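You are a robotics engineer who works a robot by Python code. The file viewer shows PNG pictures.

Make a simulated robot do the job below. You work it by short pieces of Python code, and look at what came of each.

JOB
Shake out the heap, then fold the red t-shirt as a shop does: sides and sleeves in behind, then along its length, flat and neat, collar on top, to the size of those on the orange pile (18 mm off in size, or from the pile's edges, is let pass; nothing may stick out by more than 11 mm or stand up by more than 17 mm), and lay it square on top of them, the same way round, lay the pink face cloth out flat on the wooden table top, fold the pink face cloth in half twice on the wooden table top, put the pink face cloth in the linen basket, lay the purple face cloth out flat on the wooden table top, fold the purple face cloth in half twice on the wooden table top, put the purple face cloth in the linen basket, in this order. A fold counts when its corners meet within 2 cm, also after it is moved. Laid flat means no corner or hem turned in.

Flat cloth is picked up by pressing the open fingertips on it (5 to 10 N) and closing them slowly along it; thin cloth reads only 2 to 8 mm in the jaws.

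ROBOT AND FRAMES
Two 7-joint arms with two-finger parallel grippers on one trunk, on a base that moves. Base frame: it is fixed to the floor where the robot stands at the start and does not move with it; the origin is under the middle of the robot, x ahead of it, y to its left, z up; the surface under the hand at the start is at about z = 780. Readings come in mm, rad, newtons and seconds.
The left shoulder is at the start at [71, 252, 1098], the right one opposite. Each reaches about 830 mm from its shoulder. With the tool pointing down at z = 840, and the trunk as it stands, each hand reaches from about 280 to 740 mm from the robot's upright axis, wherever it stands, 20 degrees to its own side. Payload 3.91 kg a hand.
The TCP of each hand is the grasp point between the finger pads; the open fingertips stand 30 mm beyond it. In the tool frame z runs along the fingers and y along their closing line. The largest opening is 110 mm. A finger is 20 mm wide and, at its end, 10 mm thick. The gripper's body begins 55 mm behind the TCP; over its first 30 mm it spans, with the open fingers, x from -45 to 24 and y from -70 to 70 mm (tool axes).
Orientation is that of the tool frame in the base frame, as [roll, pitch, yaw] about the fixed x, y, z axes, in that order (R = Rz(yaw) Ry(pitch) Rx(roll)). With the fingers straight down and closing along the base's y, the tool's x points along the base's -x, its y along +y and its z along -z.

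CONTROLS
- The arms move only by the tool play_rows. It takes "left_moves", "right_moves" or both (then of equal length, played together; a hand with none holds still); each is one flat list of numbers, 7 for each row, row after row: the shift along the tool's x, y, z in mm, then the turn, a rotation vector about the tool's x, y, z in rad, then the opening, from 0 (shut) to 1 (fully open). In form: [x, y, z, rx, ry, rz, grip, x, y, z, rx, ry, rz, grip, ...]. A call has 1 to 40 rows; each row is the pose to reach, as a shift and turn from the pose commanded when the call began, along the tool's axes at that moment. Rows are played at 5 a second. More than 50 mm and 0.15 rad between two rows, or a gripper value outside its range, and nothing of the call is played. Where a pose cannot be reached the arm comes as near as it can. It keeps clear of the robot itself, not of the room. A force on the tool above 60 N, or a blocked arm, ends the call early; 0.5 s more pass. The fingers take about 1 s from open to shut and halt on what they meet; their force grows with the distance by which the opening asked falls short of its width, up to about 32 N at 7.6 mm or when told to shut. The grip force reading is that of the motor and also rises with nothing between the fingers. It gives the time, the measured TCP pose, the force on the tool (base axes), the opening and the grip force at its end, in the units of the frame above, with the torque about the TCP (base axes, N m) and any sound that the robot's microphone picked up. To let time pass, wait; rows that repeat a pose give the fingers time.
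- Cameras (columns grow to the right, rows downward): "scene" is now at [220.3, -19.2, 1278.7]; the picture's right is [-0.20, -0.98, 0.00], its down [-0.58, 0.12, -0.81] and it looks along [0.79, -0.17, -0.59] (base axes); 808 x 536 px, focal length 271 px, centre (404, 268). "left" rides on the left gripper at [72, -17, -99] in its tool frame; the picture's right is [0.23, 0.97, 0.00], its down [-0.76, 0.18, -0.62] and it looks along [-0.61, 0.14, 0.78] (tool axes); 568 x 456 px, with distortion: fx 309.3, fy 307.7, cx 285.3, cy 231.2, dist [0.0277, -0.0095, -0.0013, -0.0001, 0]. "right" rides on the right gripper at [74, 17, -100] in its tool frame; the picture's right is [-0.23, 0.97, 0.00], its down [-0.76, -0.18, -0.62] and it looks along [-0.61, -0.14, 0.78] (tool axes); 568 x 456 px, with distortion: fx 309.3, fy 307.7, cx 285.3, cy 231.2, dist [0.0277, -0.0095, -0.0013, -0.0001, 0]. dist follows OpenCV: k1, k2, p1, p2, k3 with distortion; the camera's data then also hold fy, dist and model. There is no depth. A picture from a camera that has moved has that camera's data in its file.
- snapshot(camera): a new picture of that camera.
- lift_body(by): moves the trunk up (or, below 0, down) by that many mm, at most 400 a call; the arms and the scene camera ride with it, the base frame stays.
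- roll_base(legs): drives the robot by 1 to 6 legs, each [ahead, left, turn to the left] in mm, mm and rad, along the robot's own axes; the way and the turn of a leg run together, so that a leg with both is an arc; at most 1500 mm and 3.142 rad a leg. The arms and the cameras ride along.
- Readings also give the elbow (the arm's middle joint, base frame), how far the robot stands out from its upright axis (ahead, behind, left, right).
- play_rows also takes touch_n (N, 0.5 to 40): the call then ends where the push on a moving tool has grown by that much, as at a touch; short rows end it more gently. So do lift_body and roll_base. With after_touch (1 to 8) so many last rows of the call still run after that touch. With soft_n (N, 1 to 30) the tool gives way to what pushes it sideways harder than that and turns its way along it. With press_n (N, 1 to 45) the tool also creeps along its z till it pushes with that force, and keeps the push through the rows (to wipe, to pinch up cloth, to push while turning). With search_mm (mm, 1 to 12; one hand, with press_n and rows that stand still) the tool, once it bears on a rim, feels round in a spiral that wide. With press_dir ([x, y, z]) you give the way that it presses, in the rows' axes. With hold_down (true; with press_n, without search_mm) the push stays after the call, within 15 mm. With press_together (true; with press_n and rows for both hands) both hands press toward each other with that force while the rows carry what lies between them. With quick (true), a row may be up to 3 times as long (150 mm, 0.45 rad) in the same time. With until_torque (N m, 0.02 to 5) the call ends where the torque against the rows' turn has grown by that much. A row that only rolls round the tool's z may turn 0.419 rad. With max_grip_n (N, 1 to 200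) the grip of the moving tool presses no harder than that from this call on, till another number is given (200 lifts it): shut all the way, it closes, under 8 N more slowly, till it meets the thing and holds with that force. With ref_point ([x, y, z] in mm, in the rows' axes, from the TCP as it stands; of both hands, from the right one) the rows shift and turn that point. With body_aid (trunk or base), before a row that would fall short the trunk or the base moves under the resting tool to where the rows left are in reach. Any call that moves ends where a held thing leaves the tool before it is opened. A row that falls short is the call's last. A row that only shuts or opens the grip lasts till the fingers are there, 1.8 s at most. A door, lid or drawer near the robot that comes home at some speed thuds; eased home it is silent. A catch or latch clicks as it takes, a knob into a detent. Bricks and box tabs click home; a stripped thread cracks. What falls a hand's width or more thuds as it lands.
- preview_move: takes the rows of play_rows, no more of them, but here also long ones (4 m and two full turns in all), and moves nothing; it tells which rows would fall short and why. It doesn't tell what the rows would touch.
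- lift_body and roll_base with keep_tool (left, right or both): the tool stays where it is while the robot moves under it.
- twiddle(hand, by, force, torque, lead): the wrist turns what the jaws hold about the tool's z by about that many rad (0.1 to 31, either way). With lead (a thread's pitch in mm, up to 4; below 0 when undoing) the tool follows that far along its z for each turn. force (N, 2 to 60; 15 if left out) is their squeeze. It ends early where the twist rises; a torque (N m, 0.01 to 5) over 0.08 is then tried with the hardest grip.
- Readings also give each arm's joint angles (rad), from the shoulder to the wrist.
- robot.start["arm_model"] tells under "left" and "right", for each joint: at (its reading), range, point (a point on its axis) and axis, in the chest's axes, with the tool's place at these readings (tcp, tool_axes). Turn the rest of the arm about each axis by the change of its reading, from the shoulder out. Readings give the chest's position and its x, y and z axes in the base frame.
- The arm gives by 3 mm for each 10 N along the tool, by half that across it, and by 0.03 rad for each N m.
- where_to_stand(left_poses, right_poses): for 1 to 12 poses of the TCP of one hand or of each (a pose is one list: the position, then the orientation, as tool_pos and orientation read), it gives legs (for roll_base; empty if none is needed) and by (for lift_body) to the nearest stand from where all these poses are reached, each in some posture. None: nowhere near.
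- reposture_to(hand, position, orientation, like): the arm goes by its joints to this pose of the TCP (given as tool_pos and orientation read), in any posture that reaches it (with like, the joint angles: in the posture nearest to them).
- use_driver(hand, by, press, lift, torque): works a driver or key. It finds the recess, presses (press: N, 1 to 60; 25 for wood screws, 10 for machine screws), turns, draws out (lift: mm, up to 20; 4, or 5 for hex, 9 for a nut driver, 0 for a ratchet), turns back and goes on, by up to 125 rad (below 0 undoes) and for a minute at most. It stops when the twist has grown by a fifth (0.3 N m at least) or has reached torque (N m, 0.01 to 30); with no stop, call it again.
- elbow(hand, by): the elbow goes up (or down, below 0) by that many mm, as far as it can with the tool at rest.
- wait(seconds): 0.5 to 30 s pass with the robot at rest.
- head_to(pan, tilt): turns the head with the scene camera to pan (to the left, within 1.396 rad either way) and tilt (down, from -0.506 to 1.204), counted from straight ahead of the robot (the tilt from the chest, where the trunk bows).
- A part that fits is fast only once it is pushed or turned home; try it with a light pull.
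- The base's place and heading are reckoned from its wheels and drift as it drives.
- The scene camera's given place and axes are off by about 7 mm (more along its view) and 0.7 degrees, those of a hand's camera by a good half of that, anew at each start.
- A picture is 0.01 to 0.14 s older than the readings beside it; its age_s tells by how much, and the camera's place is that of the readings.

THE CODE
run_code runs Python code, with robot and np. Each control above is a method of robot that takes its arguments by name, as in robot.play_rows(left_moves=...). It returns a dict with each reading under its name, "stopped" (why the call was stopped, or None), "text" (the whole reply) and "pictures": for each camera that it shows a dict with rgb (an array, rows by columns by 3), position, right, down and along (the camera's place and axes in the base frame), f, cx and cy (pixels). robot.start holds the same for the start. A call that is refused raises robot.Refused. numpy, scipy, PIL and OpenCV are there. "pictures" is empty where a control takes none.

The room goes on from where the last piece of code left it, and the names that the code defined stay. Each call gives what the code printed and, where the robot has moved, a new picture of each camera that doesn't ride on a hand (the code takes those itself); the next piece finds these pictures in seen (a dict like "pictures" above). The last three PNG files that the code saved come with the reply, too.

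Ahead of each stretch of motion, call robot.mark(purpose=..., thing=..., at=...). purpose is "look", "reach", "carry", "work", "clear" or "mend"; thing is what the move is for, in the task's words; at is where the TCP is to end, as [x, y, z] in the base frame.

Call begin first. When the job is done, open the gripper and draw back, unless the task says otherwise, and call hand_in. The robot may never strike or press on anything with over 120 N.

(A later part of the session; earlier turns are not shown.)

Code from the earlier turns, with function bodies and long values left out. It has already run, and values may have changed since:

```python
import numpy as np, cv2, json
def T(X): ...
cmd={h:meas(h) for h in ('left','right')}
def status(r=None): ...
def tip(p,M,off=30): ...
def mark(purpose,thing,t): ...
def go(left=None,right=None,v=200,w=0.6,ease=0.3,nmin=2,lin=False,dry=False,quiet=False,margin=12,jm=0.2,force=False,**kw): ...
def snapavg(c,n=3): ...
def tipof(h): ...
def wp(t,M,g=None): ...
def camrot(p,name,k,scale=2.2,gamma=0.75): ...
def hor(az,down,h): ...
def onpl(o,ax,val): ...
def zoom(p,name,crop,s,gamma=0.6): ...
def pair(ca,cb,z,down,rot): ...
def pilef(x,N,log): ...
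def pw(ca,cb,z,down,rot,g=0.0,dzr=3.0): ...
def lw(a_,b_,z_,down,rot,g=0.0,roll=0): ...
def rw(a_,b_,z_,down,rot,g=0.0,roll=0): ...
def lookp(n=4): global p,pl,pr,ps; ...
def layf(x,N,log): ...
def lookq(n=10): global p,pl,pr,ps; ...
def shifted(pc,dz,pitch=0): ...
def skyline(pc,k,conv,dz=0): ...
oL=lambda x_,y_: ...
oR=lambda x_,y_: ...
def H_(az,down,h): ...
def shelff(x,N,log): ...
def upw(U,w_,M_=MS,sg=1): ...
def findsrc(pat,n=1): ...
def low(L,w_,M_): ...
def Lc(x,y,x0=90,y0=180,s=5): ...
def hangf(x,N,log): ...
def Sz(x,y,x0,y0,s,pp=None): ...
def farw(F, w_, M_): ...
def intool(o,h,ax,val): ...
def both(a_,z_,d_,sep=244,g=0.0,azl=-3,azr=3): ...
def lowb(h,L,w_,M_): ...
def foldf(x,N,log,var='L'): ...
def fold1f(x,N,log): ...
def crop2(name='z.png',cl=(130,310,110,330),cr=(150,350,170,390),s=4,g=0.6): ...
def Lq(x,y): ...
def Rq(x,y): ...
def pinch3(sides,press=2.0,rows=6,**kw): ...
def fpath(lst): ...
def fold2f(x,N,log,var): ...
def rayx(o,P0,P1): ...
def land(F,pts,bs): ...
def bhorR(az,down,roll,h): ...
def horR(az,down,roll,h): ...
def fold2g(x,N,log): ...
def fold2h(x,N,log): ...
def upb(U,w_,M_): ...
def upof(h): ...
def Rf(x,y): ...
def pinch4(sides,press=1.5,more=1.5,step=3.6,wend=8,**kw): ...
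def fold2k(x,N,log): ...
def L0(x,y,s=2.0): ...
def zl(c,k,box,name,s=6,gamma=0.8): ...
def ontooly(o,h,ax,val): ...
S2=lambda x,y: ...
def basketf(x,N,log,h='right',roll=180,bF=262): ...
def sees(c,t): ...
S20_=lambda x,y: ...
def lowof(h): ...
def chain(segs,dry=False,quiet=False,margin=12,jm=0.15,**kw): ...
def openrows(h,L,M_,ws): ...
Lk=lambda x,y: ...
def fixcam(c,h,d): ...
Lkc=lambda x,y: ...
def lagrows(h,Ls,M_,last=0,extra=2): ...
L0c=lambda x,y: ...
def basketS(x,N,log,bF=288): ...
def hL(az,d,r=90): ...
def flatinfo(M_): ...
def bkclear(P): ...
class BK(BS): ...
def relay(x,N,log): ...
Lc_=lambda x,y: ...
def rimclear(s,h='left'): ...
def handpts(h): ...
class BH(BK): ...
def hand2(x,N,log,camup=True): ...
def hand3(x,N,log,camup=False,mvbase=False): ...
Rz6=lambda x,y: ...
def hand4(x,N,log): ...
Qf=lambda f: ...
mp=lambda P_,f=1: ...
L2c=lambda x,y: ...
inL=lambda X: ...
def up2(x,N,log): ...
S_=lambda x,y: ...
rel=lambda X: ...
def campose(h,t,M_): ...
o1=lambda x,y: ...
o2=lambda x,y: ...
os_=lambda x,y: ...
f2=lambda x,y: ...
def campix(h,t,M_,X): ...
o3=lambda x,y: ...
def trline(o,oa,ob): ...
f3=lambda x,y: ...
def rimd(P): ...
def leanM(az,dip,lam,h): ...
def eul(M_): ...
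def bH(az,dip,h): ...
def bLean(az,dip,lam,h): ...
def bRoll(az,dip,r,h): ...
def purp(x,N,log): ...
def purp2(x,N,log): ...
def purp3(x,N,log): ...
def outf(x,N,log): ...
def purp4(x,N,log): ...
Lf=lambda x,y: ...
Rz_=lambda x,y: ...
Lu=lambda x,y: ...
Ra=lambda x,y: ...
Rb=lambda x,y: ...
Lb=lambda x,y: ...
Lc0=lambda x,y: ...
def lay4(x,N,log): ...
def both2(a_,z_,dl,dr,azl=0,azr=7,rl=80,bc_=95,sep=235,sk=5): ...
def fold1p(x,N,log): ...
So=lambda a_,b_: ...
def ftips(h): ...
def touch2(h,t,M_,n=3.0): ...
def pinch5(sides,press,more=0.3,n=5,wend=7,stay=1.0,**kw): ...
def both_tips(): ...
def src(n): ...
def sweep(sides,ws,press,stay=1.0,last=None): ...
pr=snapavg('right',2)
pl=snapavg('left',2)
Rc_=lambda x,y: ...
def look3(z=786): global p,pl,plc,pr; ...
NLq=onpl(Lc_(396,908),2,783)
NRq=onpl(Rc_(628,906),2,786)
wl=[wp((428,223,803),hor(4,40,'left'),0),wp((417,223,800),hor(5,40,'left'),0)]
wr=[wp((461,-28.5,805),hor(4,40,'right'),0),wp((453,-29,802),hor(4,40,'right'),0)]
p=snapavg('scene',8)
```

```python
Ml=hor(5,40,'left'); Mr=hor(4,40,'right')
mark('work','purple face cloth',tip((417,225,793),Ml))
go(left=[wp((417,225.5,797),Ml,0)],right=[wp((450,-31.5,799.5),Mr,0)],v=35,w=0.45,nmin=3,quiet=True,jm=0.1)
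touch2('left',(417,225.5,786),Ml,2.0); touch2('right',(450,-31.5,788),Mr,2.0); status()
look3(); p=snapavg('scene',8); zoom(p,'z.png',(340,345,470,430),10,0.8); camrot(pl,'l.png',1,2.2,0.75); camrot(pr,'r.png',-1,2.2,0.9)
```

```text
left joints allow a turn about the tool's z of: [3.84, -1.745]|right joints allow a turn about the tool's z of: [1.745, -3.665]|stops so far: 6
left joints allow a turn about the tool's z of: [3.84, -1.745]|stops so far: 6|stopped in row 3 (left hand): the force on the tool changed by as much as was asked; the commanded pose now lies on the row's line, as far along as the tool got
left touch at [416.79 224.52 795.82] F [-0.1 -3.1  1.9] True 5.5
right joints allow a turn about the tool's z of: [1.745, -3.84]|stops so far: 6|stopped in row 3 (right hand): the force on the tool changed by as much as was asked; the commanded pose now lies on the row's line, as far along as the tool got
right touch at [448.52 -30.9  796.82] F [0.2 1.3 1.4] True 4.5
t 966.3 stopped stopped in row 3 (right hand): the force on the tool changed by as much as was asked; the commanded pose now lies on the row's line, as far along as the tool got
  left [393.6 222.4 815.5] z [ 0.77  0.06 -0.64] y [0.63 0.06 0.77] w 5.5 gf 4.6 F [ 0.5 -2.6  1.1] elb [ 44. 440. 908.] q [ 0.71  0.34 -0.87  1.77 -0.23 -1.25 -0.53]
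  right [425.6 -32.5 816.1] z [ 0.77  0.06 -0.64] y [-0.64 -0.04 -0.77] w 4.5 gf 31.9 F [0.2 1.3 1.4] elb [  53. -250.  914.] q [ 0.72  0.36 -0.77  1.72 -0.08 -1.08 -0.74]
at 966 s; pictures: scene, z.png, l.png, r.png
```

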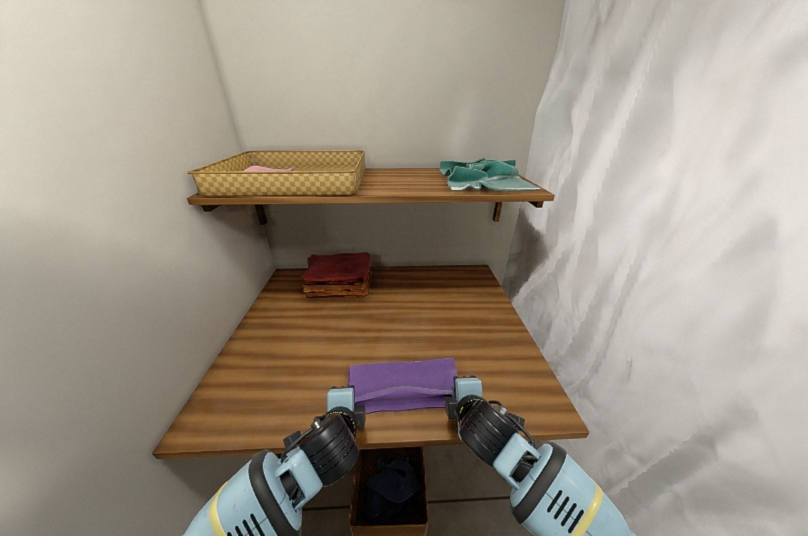

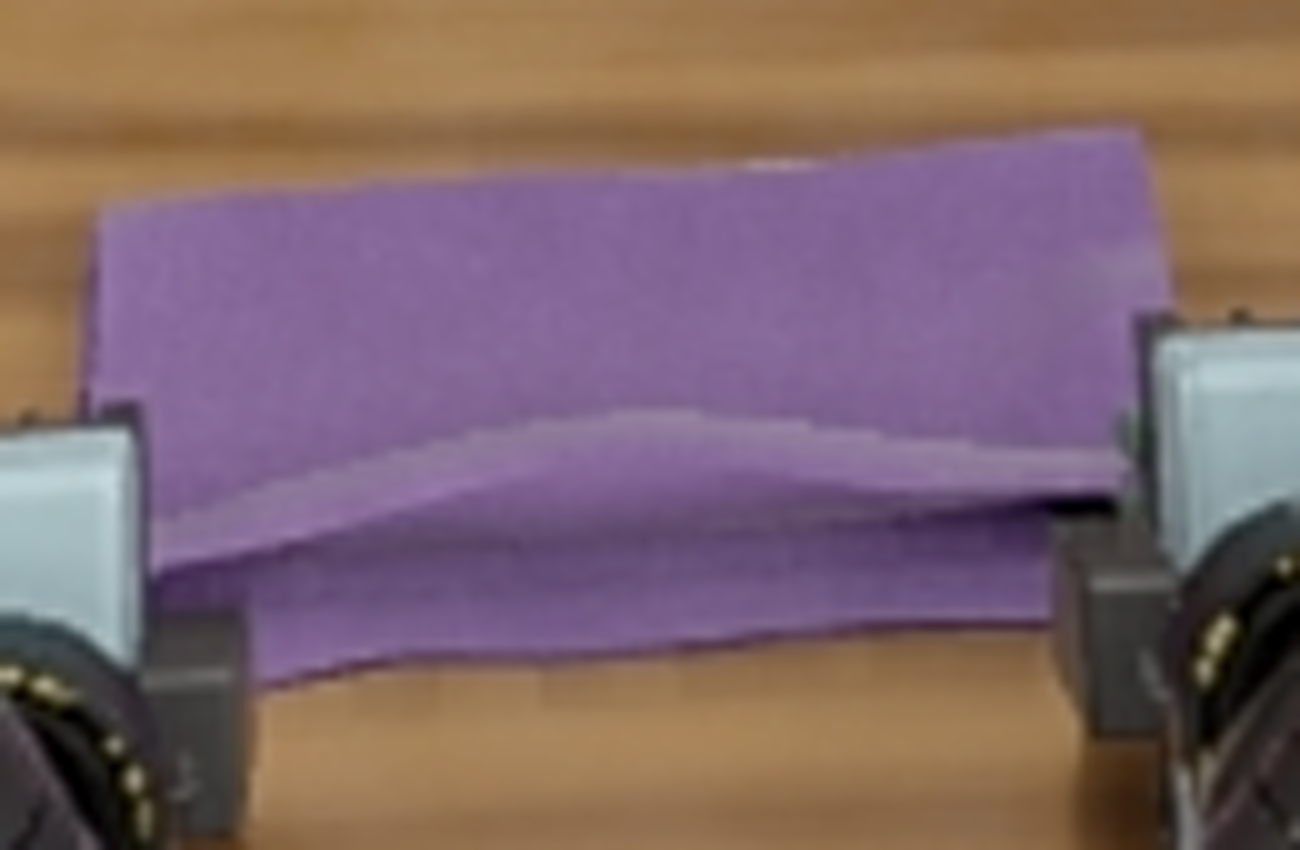

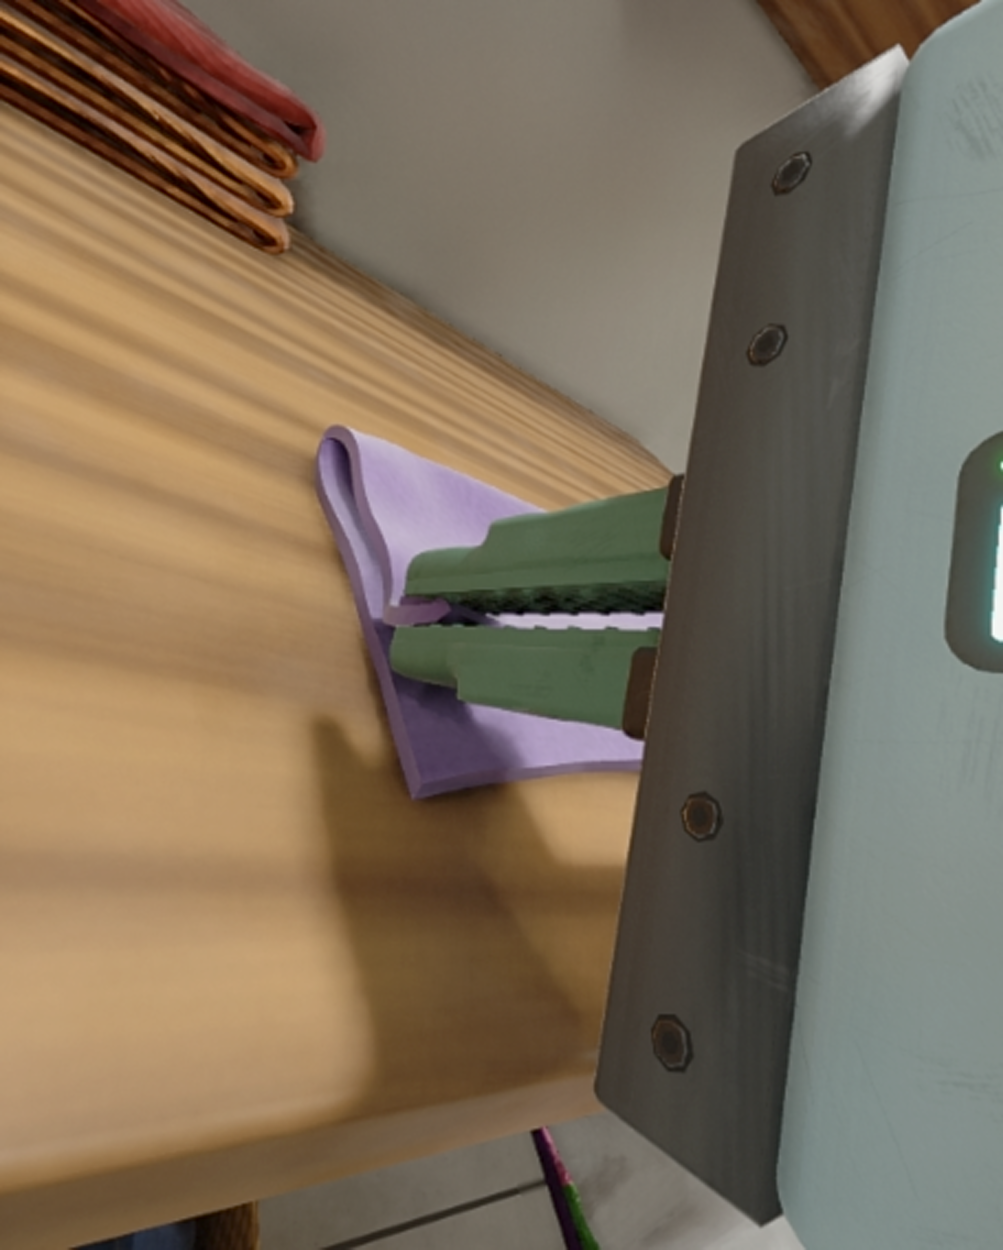

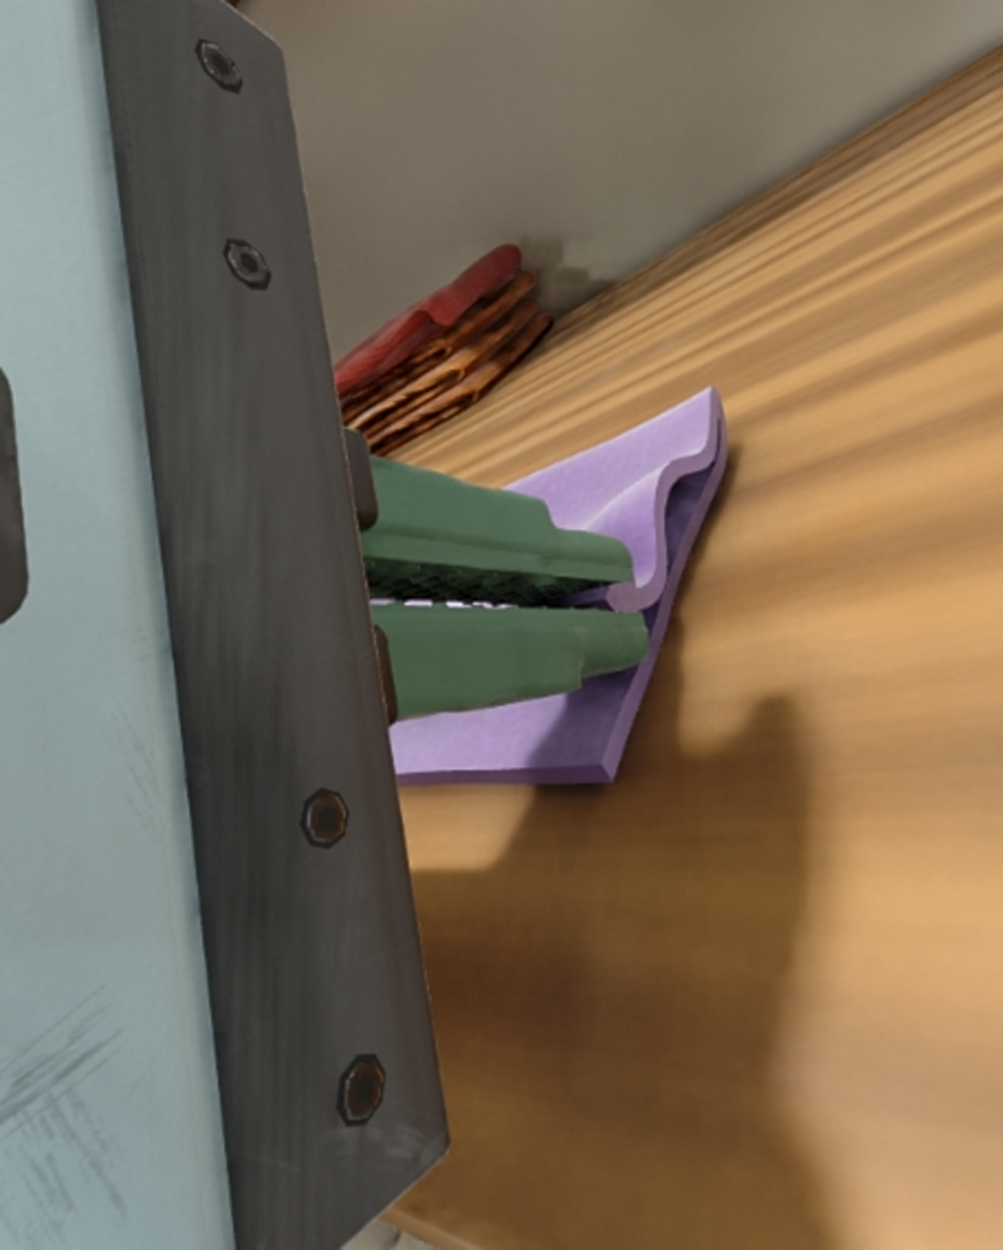

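```python
tl=tipof('left'); tr=tipof('right')
wl=[wp(tl+[-3,0,-0.7],Ml,0),wp(tl+[-38,0.3,-0.7],hor(4,40,'left'),0)]; wr=[wp(tr+[-4,0,-0.7],Mr,0),wp(tr+[-56,-1.3,-0.7],hor(2,40,'right'),0)]
mark('work','purple face cloth',wl[-1][0])
go(left=wl,right=wr,v=45,jm=0.1,margin=10)
look3(); p=snapavg('scene',8); zoom(p,'z.png',(340,355,470,445),10,0.8); camrot(pl,'l.png',1,2.2,0.75); camrot(pr,'r.png',-1,2.2,0.9)
```

```text
sim left ikerr 0.1 jm 0.71 j6 {'wall': (70, 'elbow'), 'table': (36, 'body')} q [ 0.64  0.38 -0.89  1.89 -0.27 -1.3  -0.52] elb [ 21. 454. 903.]
  sim right ikerr 0.1 jm 0.72 j4 {'table': (26, 'body')} q [ 0.59  0.4  -0.78  1.89 -0.18 -1.18 -0.68] elb [  14. -261.  902.]
  arm-arm 143
left joints allow a turn about the tool's z of: [3.84, -1.745]|right joints allow a turn about the tool's z of: [1.571, -3.84]|stops so far: 6
t 968.2 stopped None
  left [356.1 223.1 815. ] z [ 0.77  0.04 -0.64] y [0.64 0.05 0.77] w 5.5 gf 4.3 F [ 1.1 -3.   2.6] elb [ 19. 455. 902.] q [ 0.63  0.38 -0.88  1.89 -0.27 -1.29 -0.52]
  right [370.3 -33.6 815.6] z [ 0.77  0.03 -0.63] y [-0.63 -0.02 -0.77] w 4.5 gf 32.2 F [1.4 1.8 2.1] elb [  13. -262.  902.] q [ 0.59  0.4  -0.78  1.89 -0.19 -1.16 -0.68]
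at 968 s; pictures: scene, z.png, l.png, r.png
```

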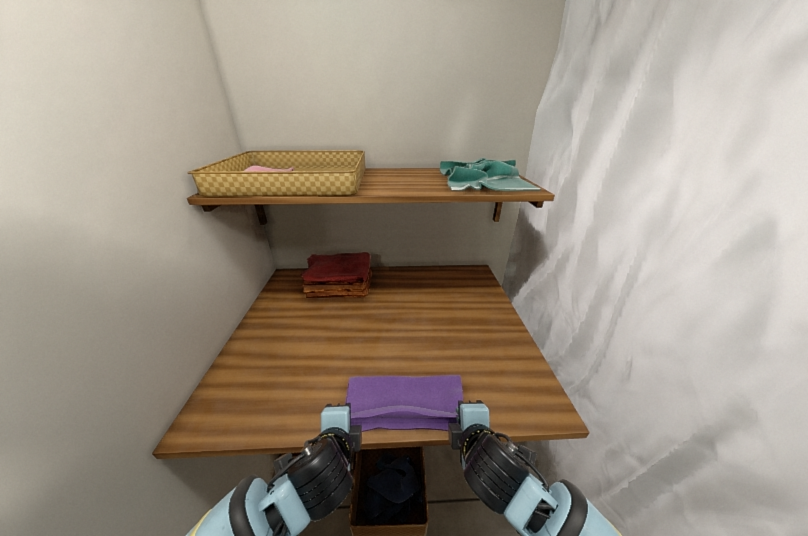

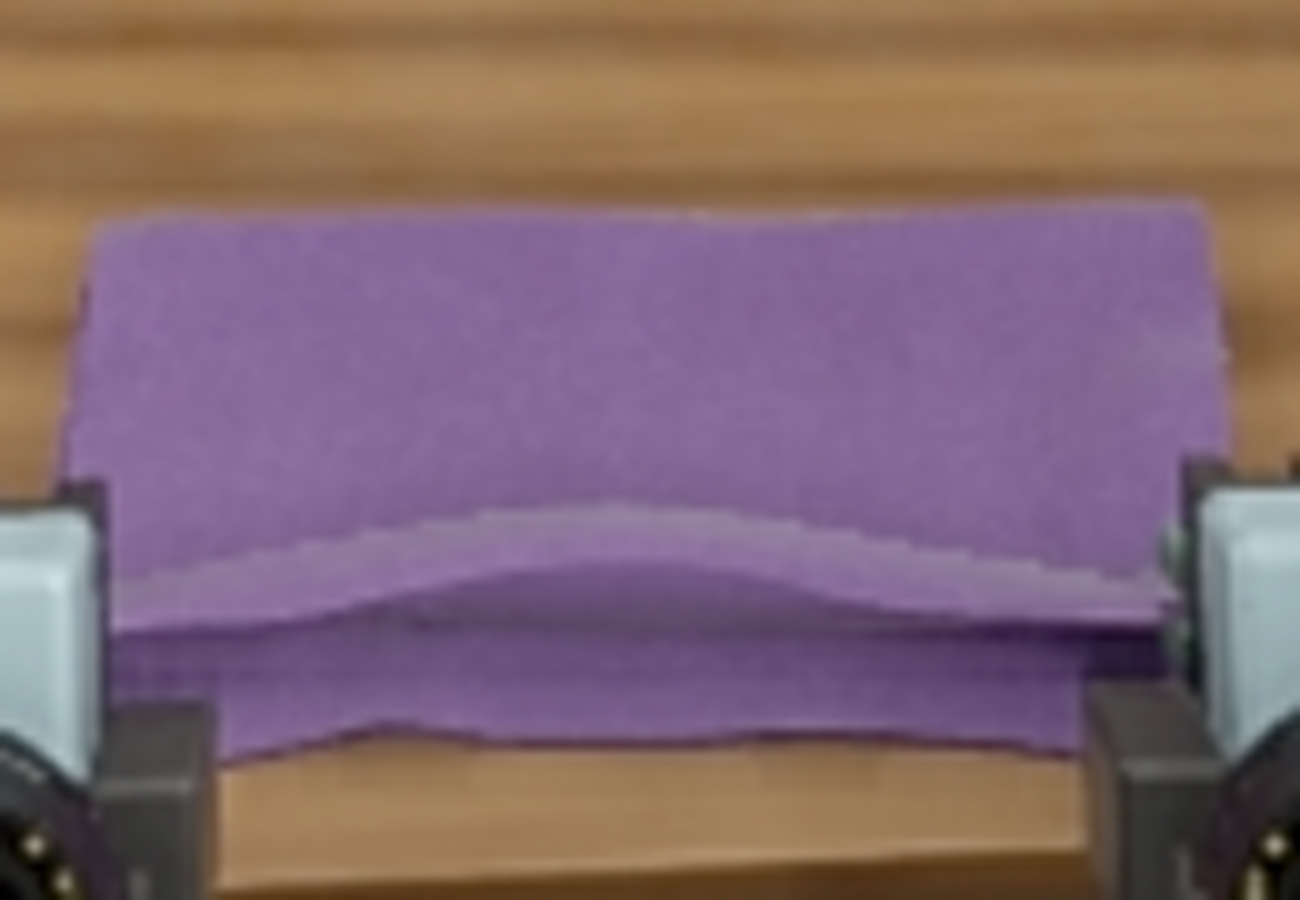

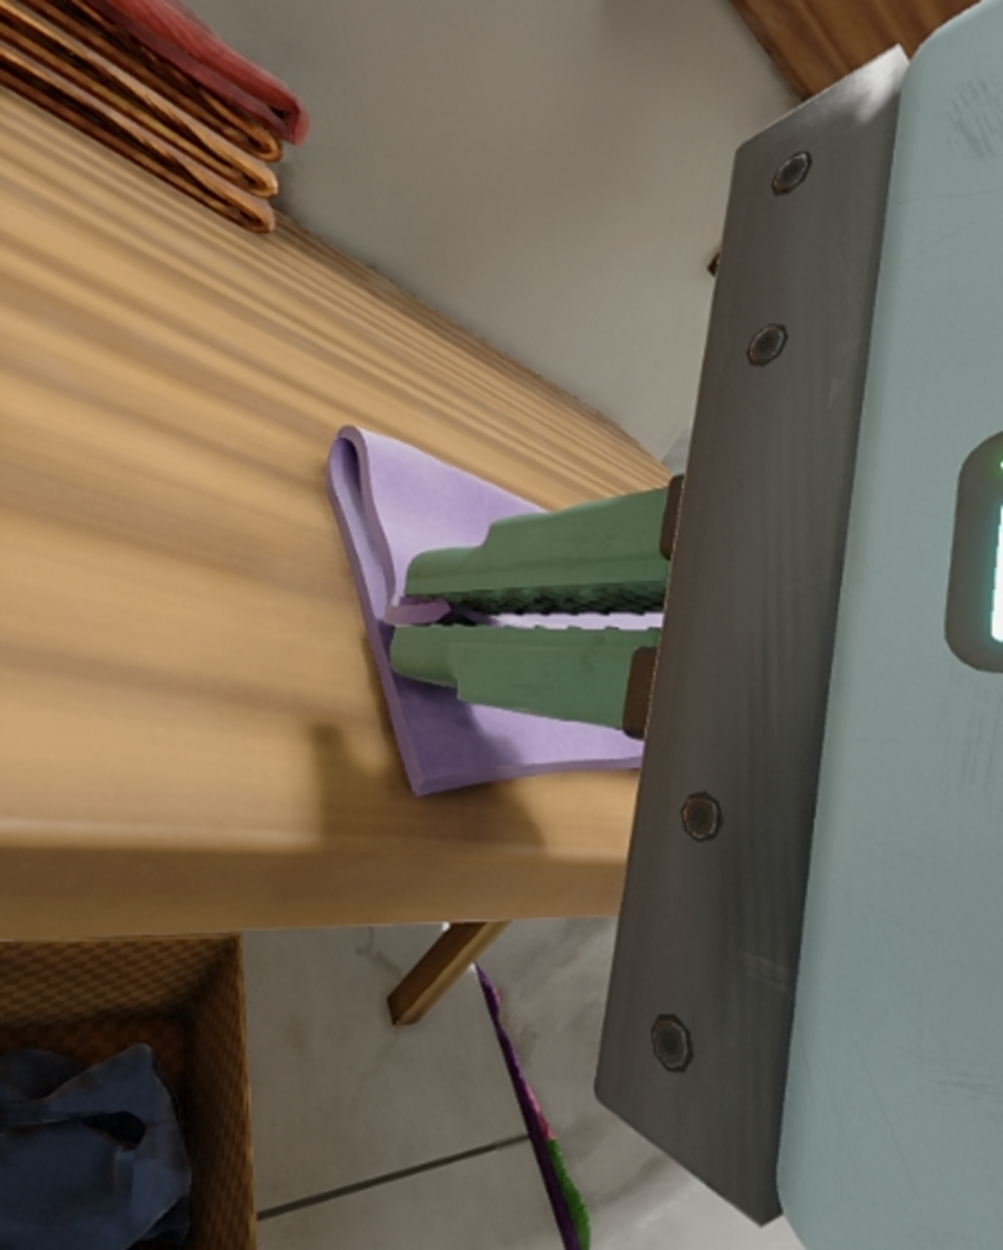

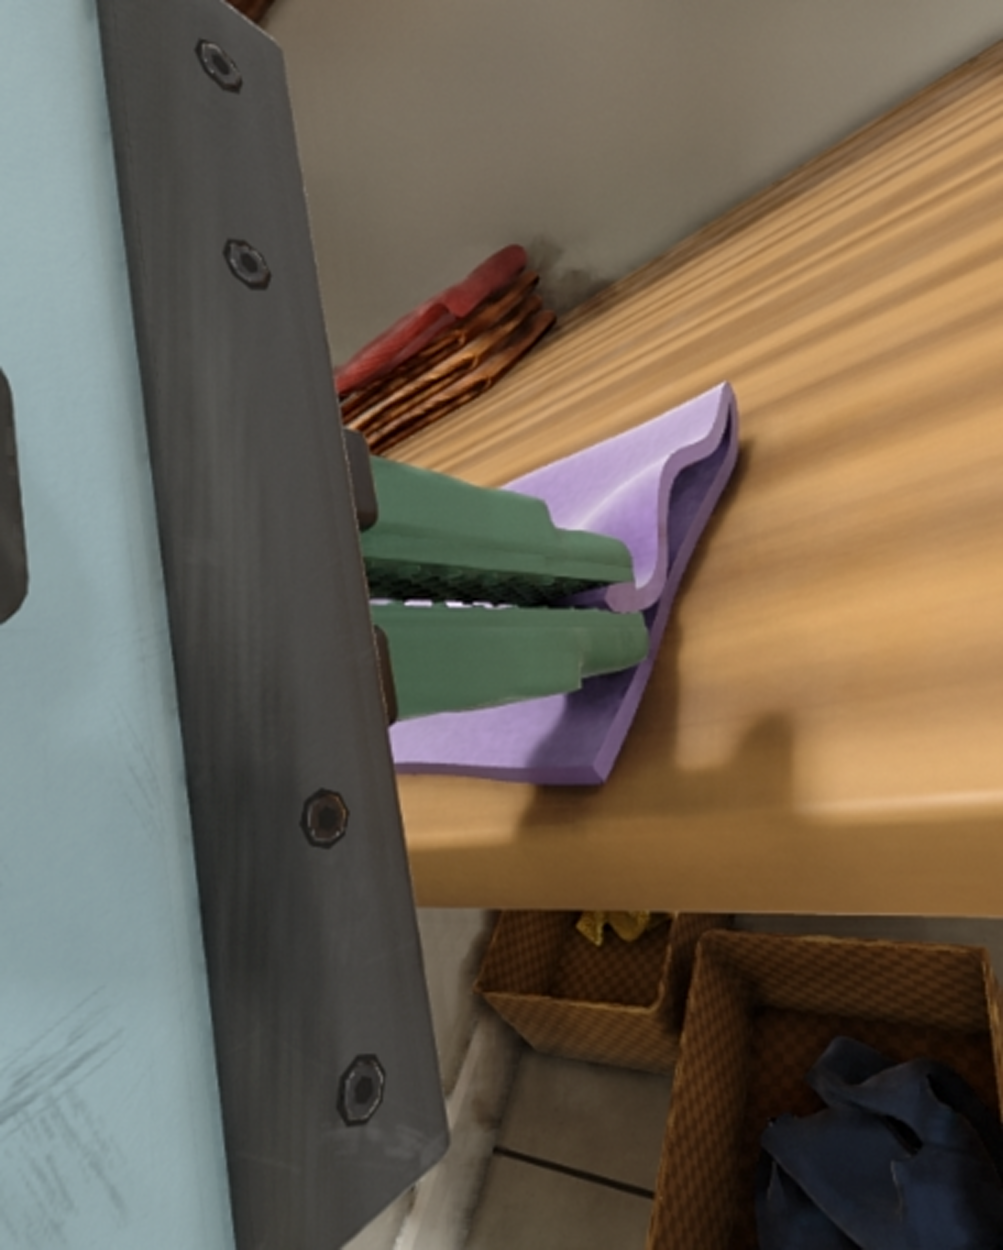

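```python
mark('clear','purple face cloth',cmd['left'][0]+[-30,0,15])
seq={}
for h,db in (('left',-1.5),('right',2)):
    M_=cmd[h][1]; L_=lowof(h)+[0,db,3.5]
    seq[h]=[(tip(tipof(h)+[0,db,3.5],M_),M_,0.0)]+openrows(h,L_,M_,[12,19,26,28])
chain([dict(left=seq['left'],right=seq['right'],rows=True)],quiet=True,margin=5); status()
look3(); p=snapavg('scene',8); zoom(p,'z.png',(340,355,470,445),10,0.8); camrot(pl,'l.png',1,2.2,0.75); camrot(pr,'r.png',-1,2.2,0.9)
```

```text
left joints allow a turn about the tool's z of: [3.84, -1.745]|right joints allow a turn about the tool's z of: [1.571, -3.84]|stops so far: 6
t 970.0 stopped None
  left [363.3 222.3 826.7] z [ 0.77  0.05 -0.64] y [0.64 0.05 0.77] w 26.2 gf 0.0 F [-0.  -1.8 -0.3] elb [ 28. 453. 904.] q [ 0.65  0.37 -0.87  1.9  -0.24 -1.31 -0.55]
  right [377.4 -31.  827.5] z [ 0.77  0.03 -0.64] y [-0.64 -0.02 -0.77] w 29.0 gf 0.1 F [ 0.7  0.4 -0.6] elb [  22. -258.  903.] q [ 0.62  0.39 -0.77  1.9  -0.16 -1.2  -0.7 ]
at 970 s; pictures: scene, z.png, l.png, r.png
```

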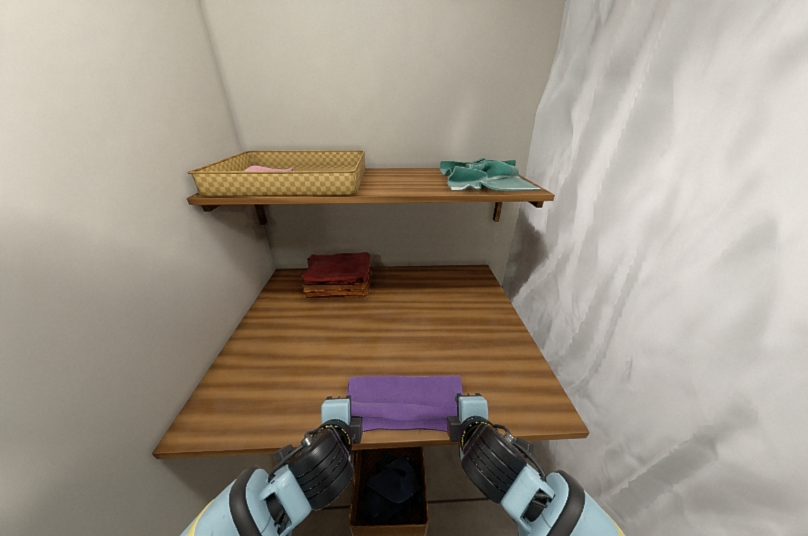

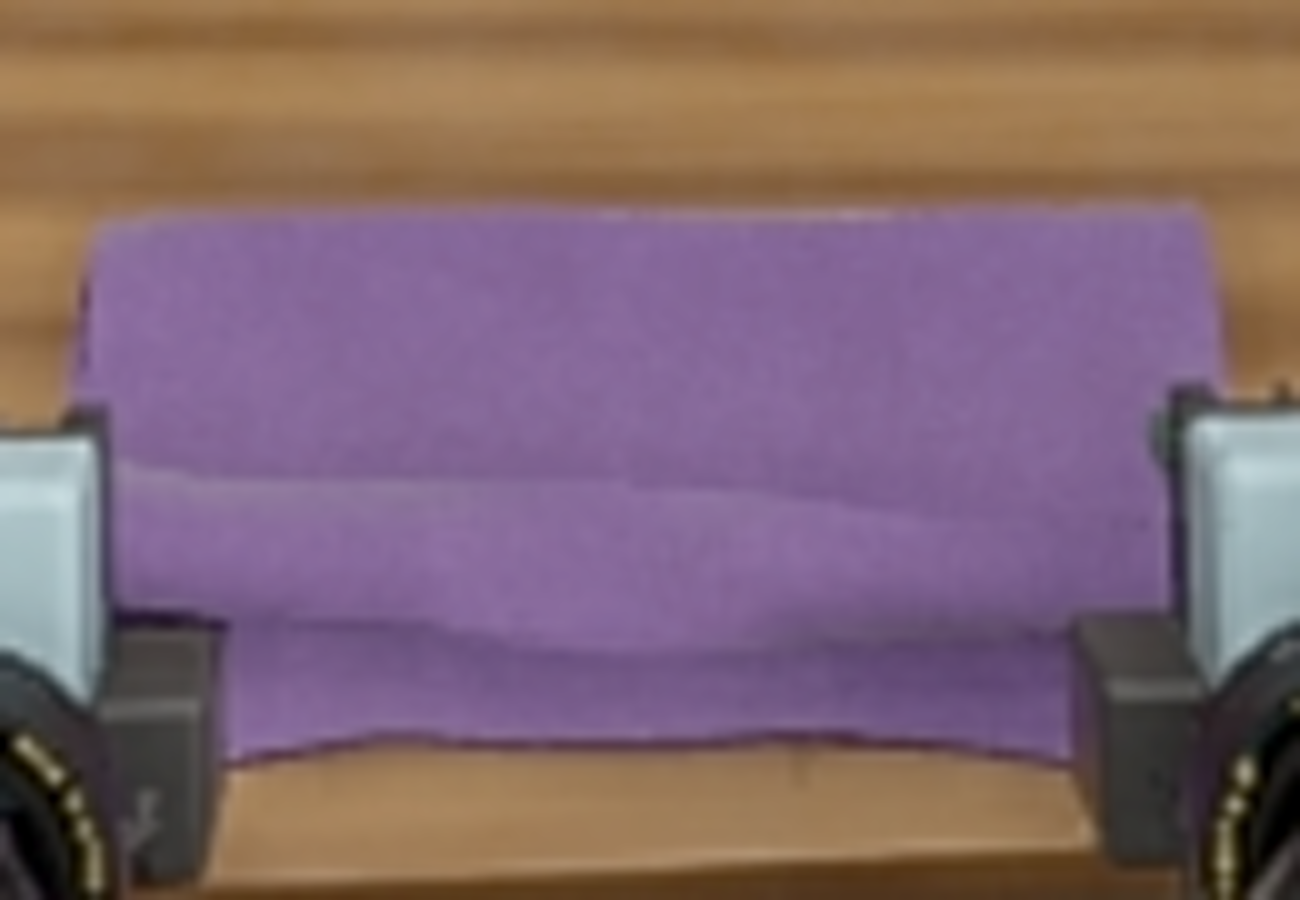

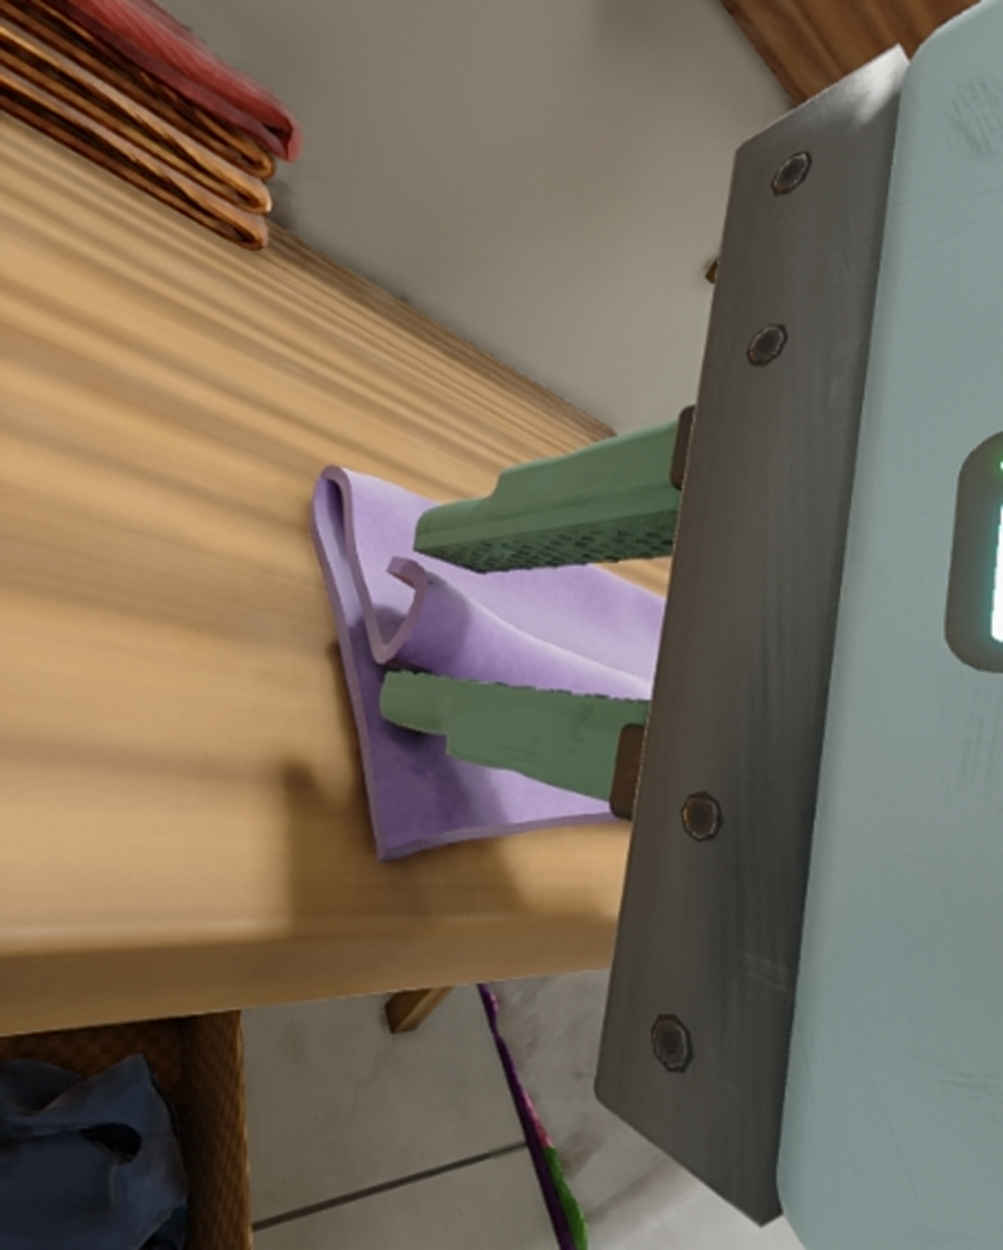

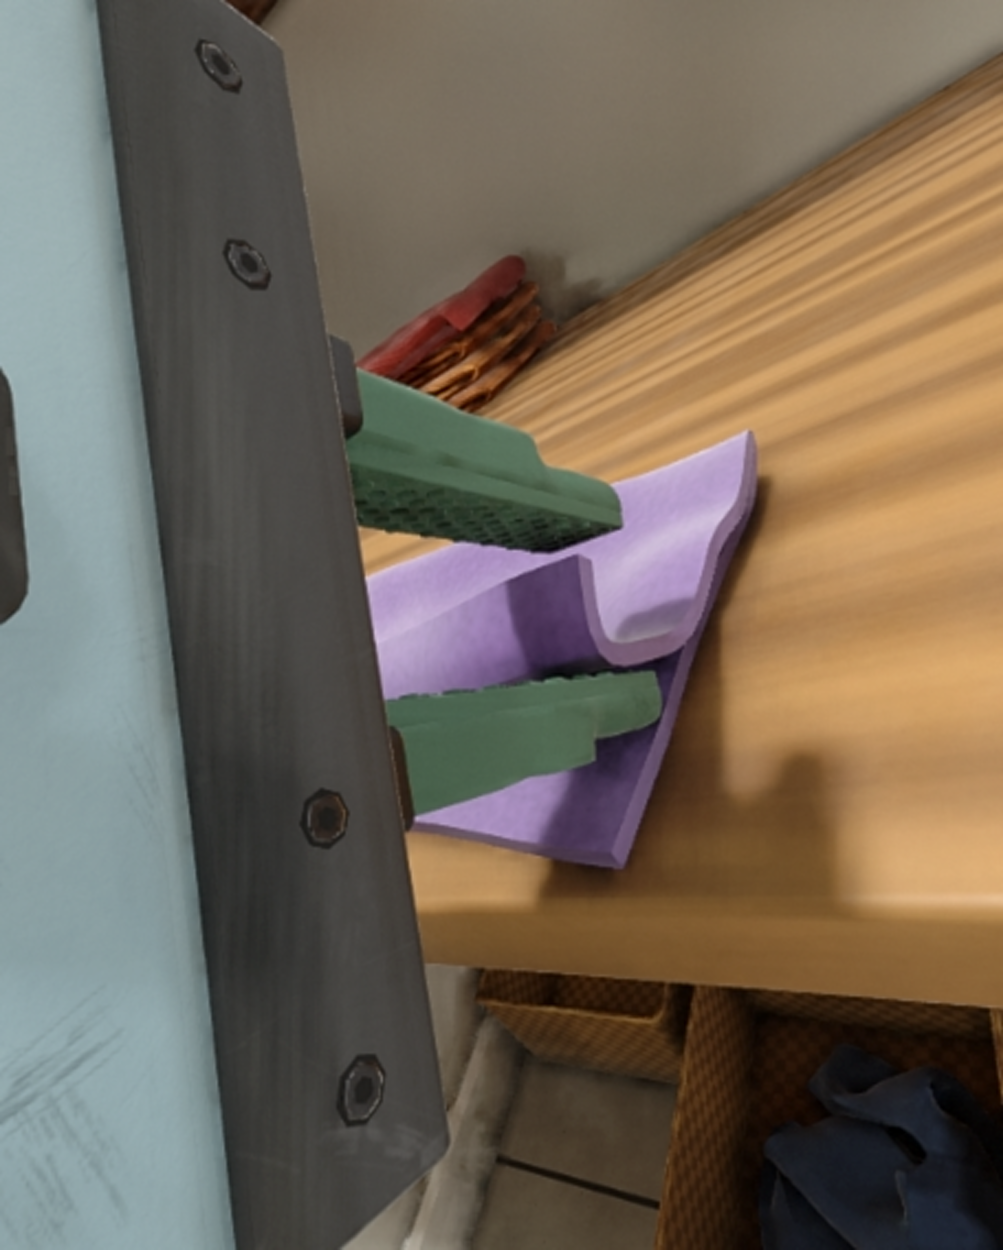

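```python
for b_ in (232,236,240): print('L',b_,[onpl(Lc_(*q_),1,b_)[[0,2]].tolist() for q_ in [(332,470),(348,500),(356,570),(384,658),(422,584),(392,564)]])
for b_ in (-38,-42,-46): print('R',b_,[onpl(Rc_(*q_),1,b_)[[0,2]].tolist() for q_ in [(750,435),(742,500),(715,545),(685,638),(614,657),(585,558)]])
print('bottom corners',onpl(Lc_(384,855),2,783),onpl(Rc_(618,860),2,786),'edge',onpl(Lc_(300,935),2,779),onpl(Rc_(700,915),2,782))
Sq=lambda x,y:Sz(x,y,340,355,10)
print([onpl(Sq(*q_),2,z_).tolist() for q_,z_ in [((640,485),800),((640,652),792),((640,745),782),((640,215),790),((120,460),810),((1150,520),815)]])
print(np.array(ftips('left')).round(1),np.array(ftips('right')).round(1))
Fz=zl(pl,1,(300,480,560,760),'z.png',s=8,gamma=0.7)
```

```text
L 232 [[481.9, 792.9], [454.7, 796.7], [423.1, 791.9], [384.0, 793.8], [387.6, 813.3], [405.9, 806.2]]
L 236 [[469.0, 798.0], [443.5, 801.5], [413.7, 797.0], [377.0, 798.8], [380.4, 817.2], [397.5, 810.4]]
L 240 [[456.2, 803.0], [432.2, 806.3], [404.4, 802.1], [369.9, 803.7], [373.1, 821.0], [389.2, 814.7]]
R -38 [[526.8, 785.0], [492.4, 779.1], [458.1, 785.1], [417.6, 785.4], [389.2, 804.8], [399.0, 822.7]]
R -42 [[513.1, 790.2], [480.7, 784.7], [448.4, 790.4], [410.3, 790.6], [383.6, 808.9], [392.8, 825.7]]
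R -46 [[499.4, 795.5], [469.0, 790.2], [438.7, 795.6], [403.0, 795.8], [378.0, 813.0], [386.6, 828.7]]
bottom corners [338.8 235.1 783. ] [356.2 -38.8 786. ] edge [325.5 250.7 779. ] [349.3 -53.6 782. ]
[[409.8, 97.4, 800.0], [375.8, 97.0, 792.0], [361.1, 96.8, 782.0], [489.4, 98.1, 790.0], [408.1, 216.1, 810.0], [393.6, -16.0, 815.0]]
[[378.6 213.1 797.5]
 [377.2 233.  797.3]
 [395.4 214.4 817.6]
 [394.  234.3 817.4]] [[409.4 -19.9 819.5]
 [410.  -39.9 819.5]
 [390.9 -20.5 797.2]
 [391.5 -40.4 797.1]]
at 970 s; pictures: z.png
```

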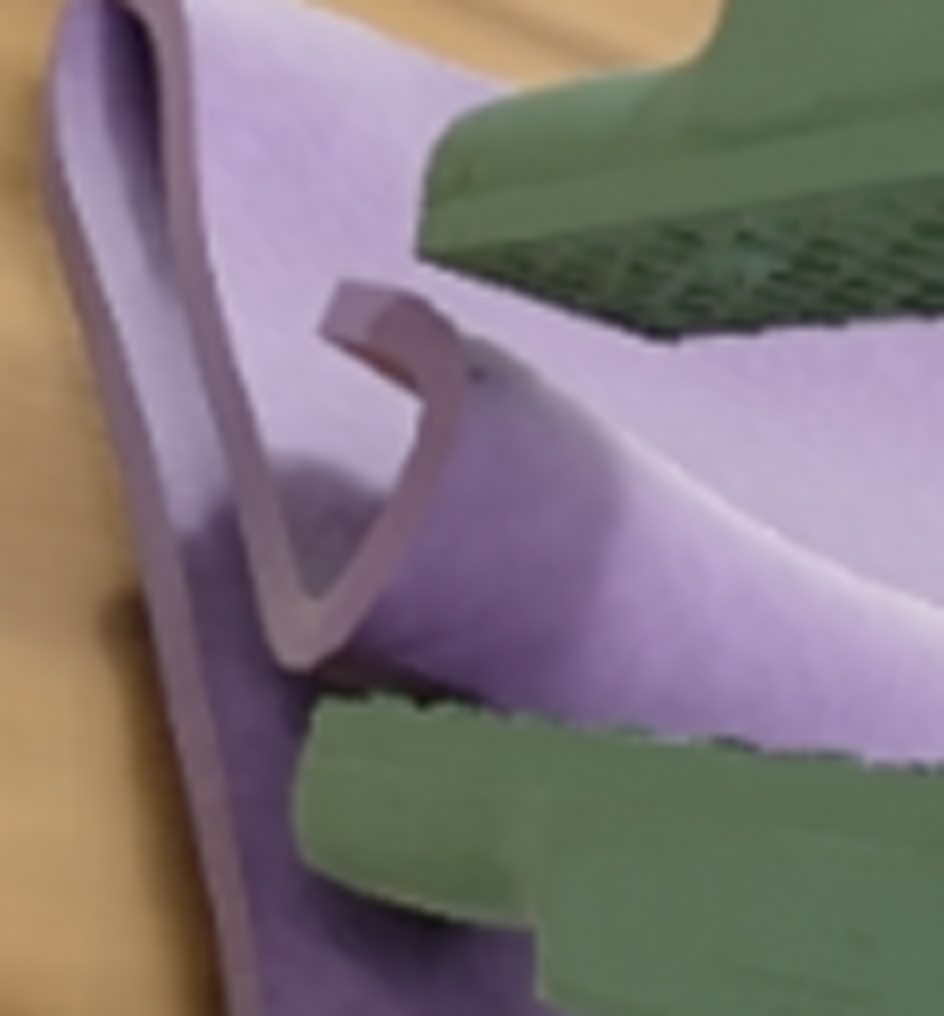

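```python
g44=44/110
for dip in (78,85,90):
    wl=[wp((362,224,812),hor(4,41,'left'),0.26),wp((362,223,832),hor(3,55,'left'),0.33),wp((388,222,830),hor(2,dip,'left'),g44),wp((390,222,800),hor(2,dip,'left'),g44),wp((360,222,810),hor(2,dip,'left'),0.1)]
    wr=[wp((372,-31,813),hor(2,41,'right'),0.28),wp((366,-30,838),hor(2,55,'right'),0.33),wp((385,-28,835),hor(2,dip,'right'),g44),wp((388,-28,803),hor(2,dip,'right'),g44),wp((375,-28,805),hor(2,dip,'right'),0.1)]
    s=go(left=wl,right=wr,v=70,w=0.6,dry=True)
```

```text
sim left ikerr 0.2 jm 0.18 j6 {'wall': (68, 'elbow'), 'table': (68, 'body')} q [ 0.86  0.24 -0.68  1.74  0.38 -1.83 -0.82] elb [ 94. 413. 928.]
  sim right ikerr 0.3 jm 0.16 j6 {'table': (61, 'body')} q [ 0.86  0.24 -0.65  1.69  0.39 -1.79 -0.92] elb [  98. -213.  929.]
  arm-arm 141
14 rows: every row is in reach
  sim left ikerr 0.2 jm 0.11 j6 {'wall': (68, 'elbow'), 'table': (68, 'body')} q [ 0.91  0.2  -0.65  1.64  0.46 -1.9  -0.85] elb [108. 402. 936.]
  sim right ikerr 0.2 jm 0.09 j6 {'table': (61, 'body')} q [ 0.92  0.21 -0.63  1.59  0.46 -1.87 -0.95] elb [ 115. -201.  939.]
  arm-arm 141
15 rows: every row is in reach
  sim left ikerr 0.2 jm 0.06 j6 {'wall': (68, 'elbow'), 'table': (68, 'body')} q [ 0.94  0.17 -0.63  1.56  0.51 -1.94 -0.87] elb [119. 393. 943.]
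  sim right ikerr 0.2 jm 0.05 j6 {'table': (61, 'body')} q [ 0.96  0.18 -0.61  1.5   0.5  -1.91 -0.97] elb [ 126. -193.  946.]
  arm-arm 141
16 rows: every row is in reach
at 970 s; pictures: scene
```

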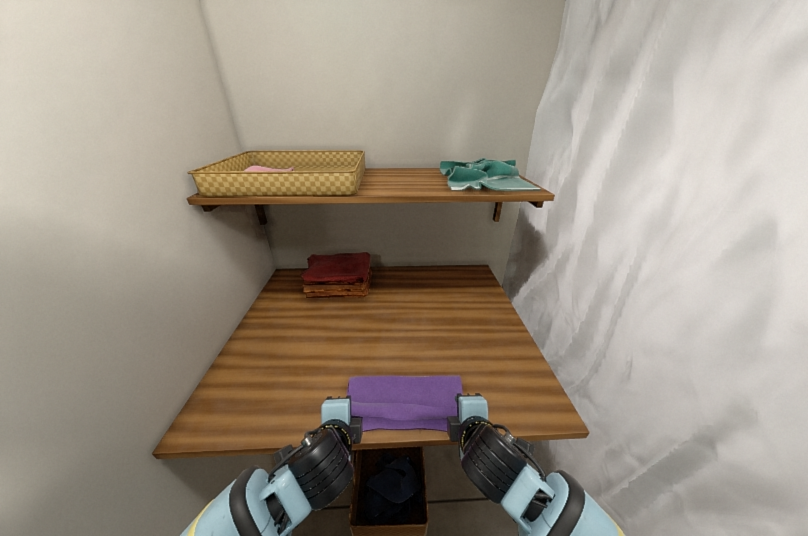

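```python
wl=[wp((372,224,817),hor(4,41,'left'),0.26),wp((370,223,830),hor(3,55,'left'),0.33),wp((387,222,829),hor(2,84,'left'),g44)]
wr=[wp((385,-30,820),hor(2,41,'right'),0.28),wp((374,-30,838),hor(2,55,'right'),0.33),wp((388,-29,838),hor(2,80,'right'),g44)]
mark('mend','purple face cloth',wl[-1][0])
go(left=wl,right=wr,v=60,w=0.6,jm=0.08,quiet=True); status()
look3(); p=snapavg('scene',8); zoom(p,'z.png',(340,355,470,445),10,0.8); camrot(pl,'l.png',1,2.2,0.75); camrot(pr,'r.png',-1,2.2,0.9)
```

```text
left joints allow a turn about the tool's z of: [2.443, -2.269]|right joints allow a turn about the tool's z of: [2.269, -2.443]|stops so far: 6
t 972.7 stopped None
  left [383.8 221.8 859. ] z [ 0.11  0.   -0.99] y [0.99 0.04 0.11] w 42.5 gf 0.0 F [-0.4 -0.1  0.6] elb [127. 397. 951.] q [ 0.98  0.18 -0.64  1.57  0.47 -1.89 -0.87]
  right [383.  -29.8 867.5] z [ 0.18  0.01 -0.98] y [-0.98 -0.03 -0.18] w 45.0 gf 0.0 F [ 0.7  0.2 -0.5] elb [ 121. -208.  945.] q [ 0.94  0.22 -0.62  1.66  0.45 -1.87 -0.93]
at 973 s; pictures: scene, z.png, l.png, r.png
```

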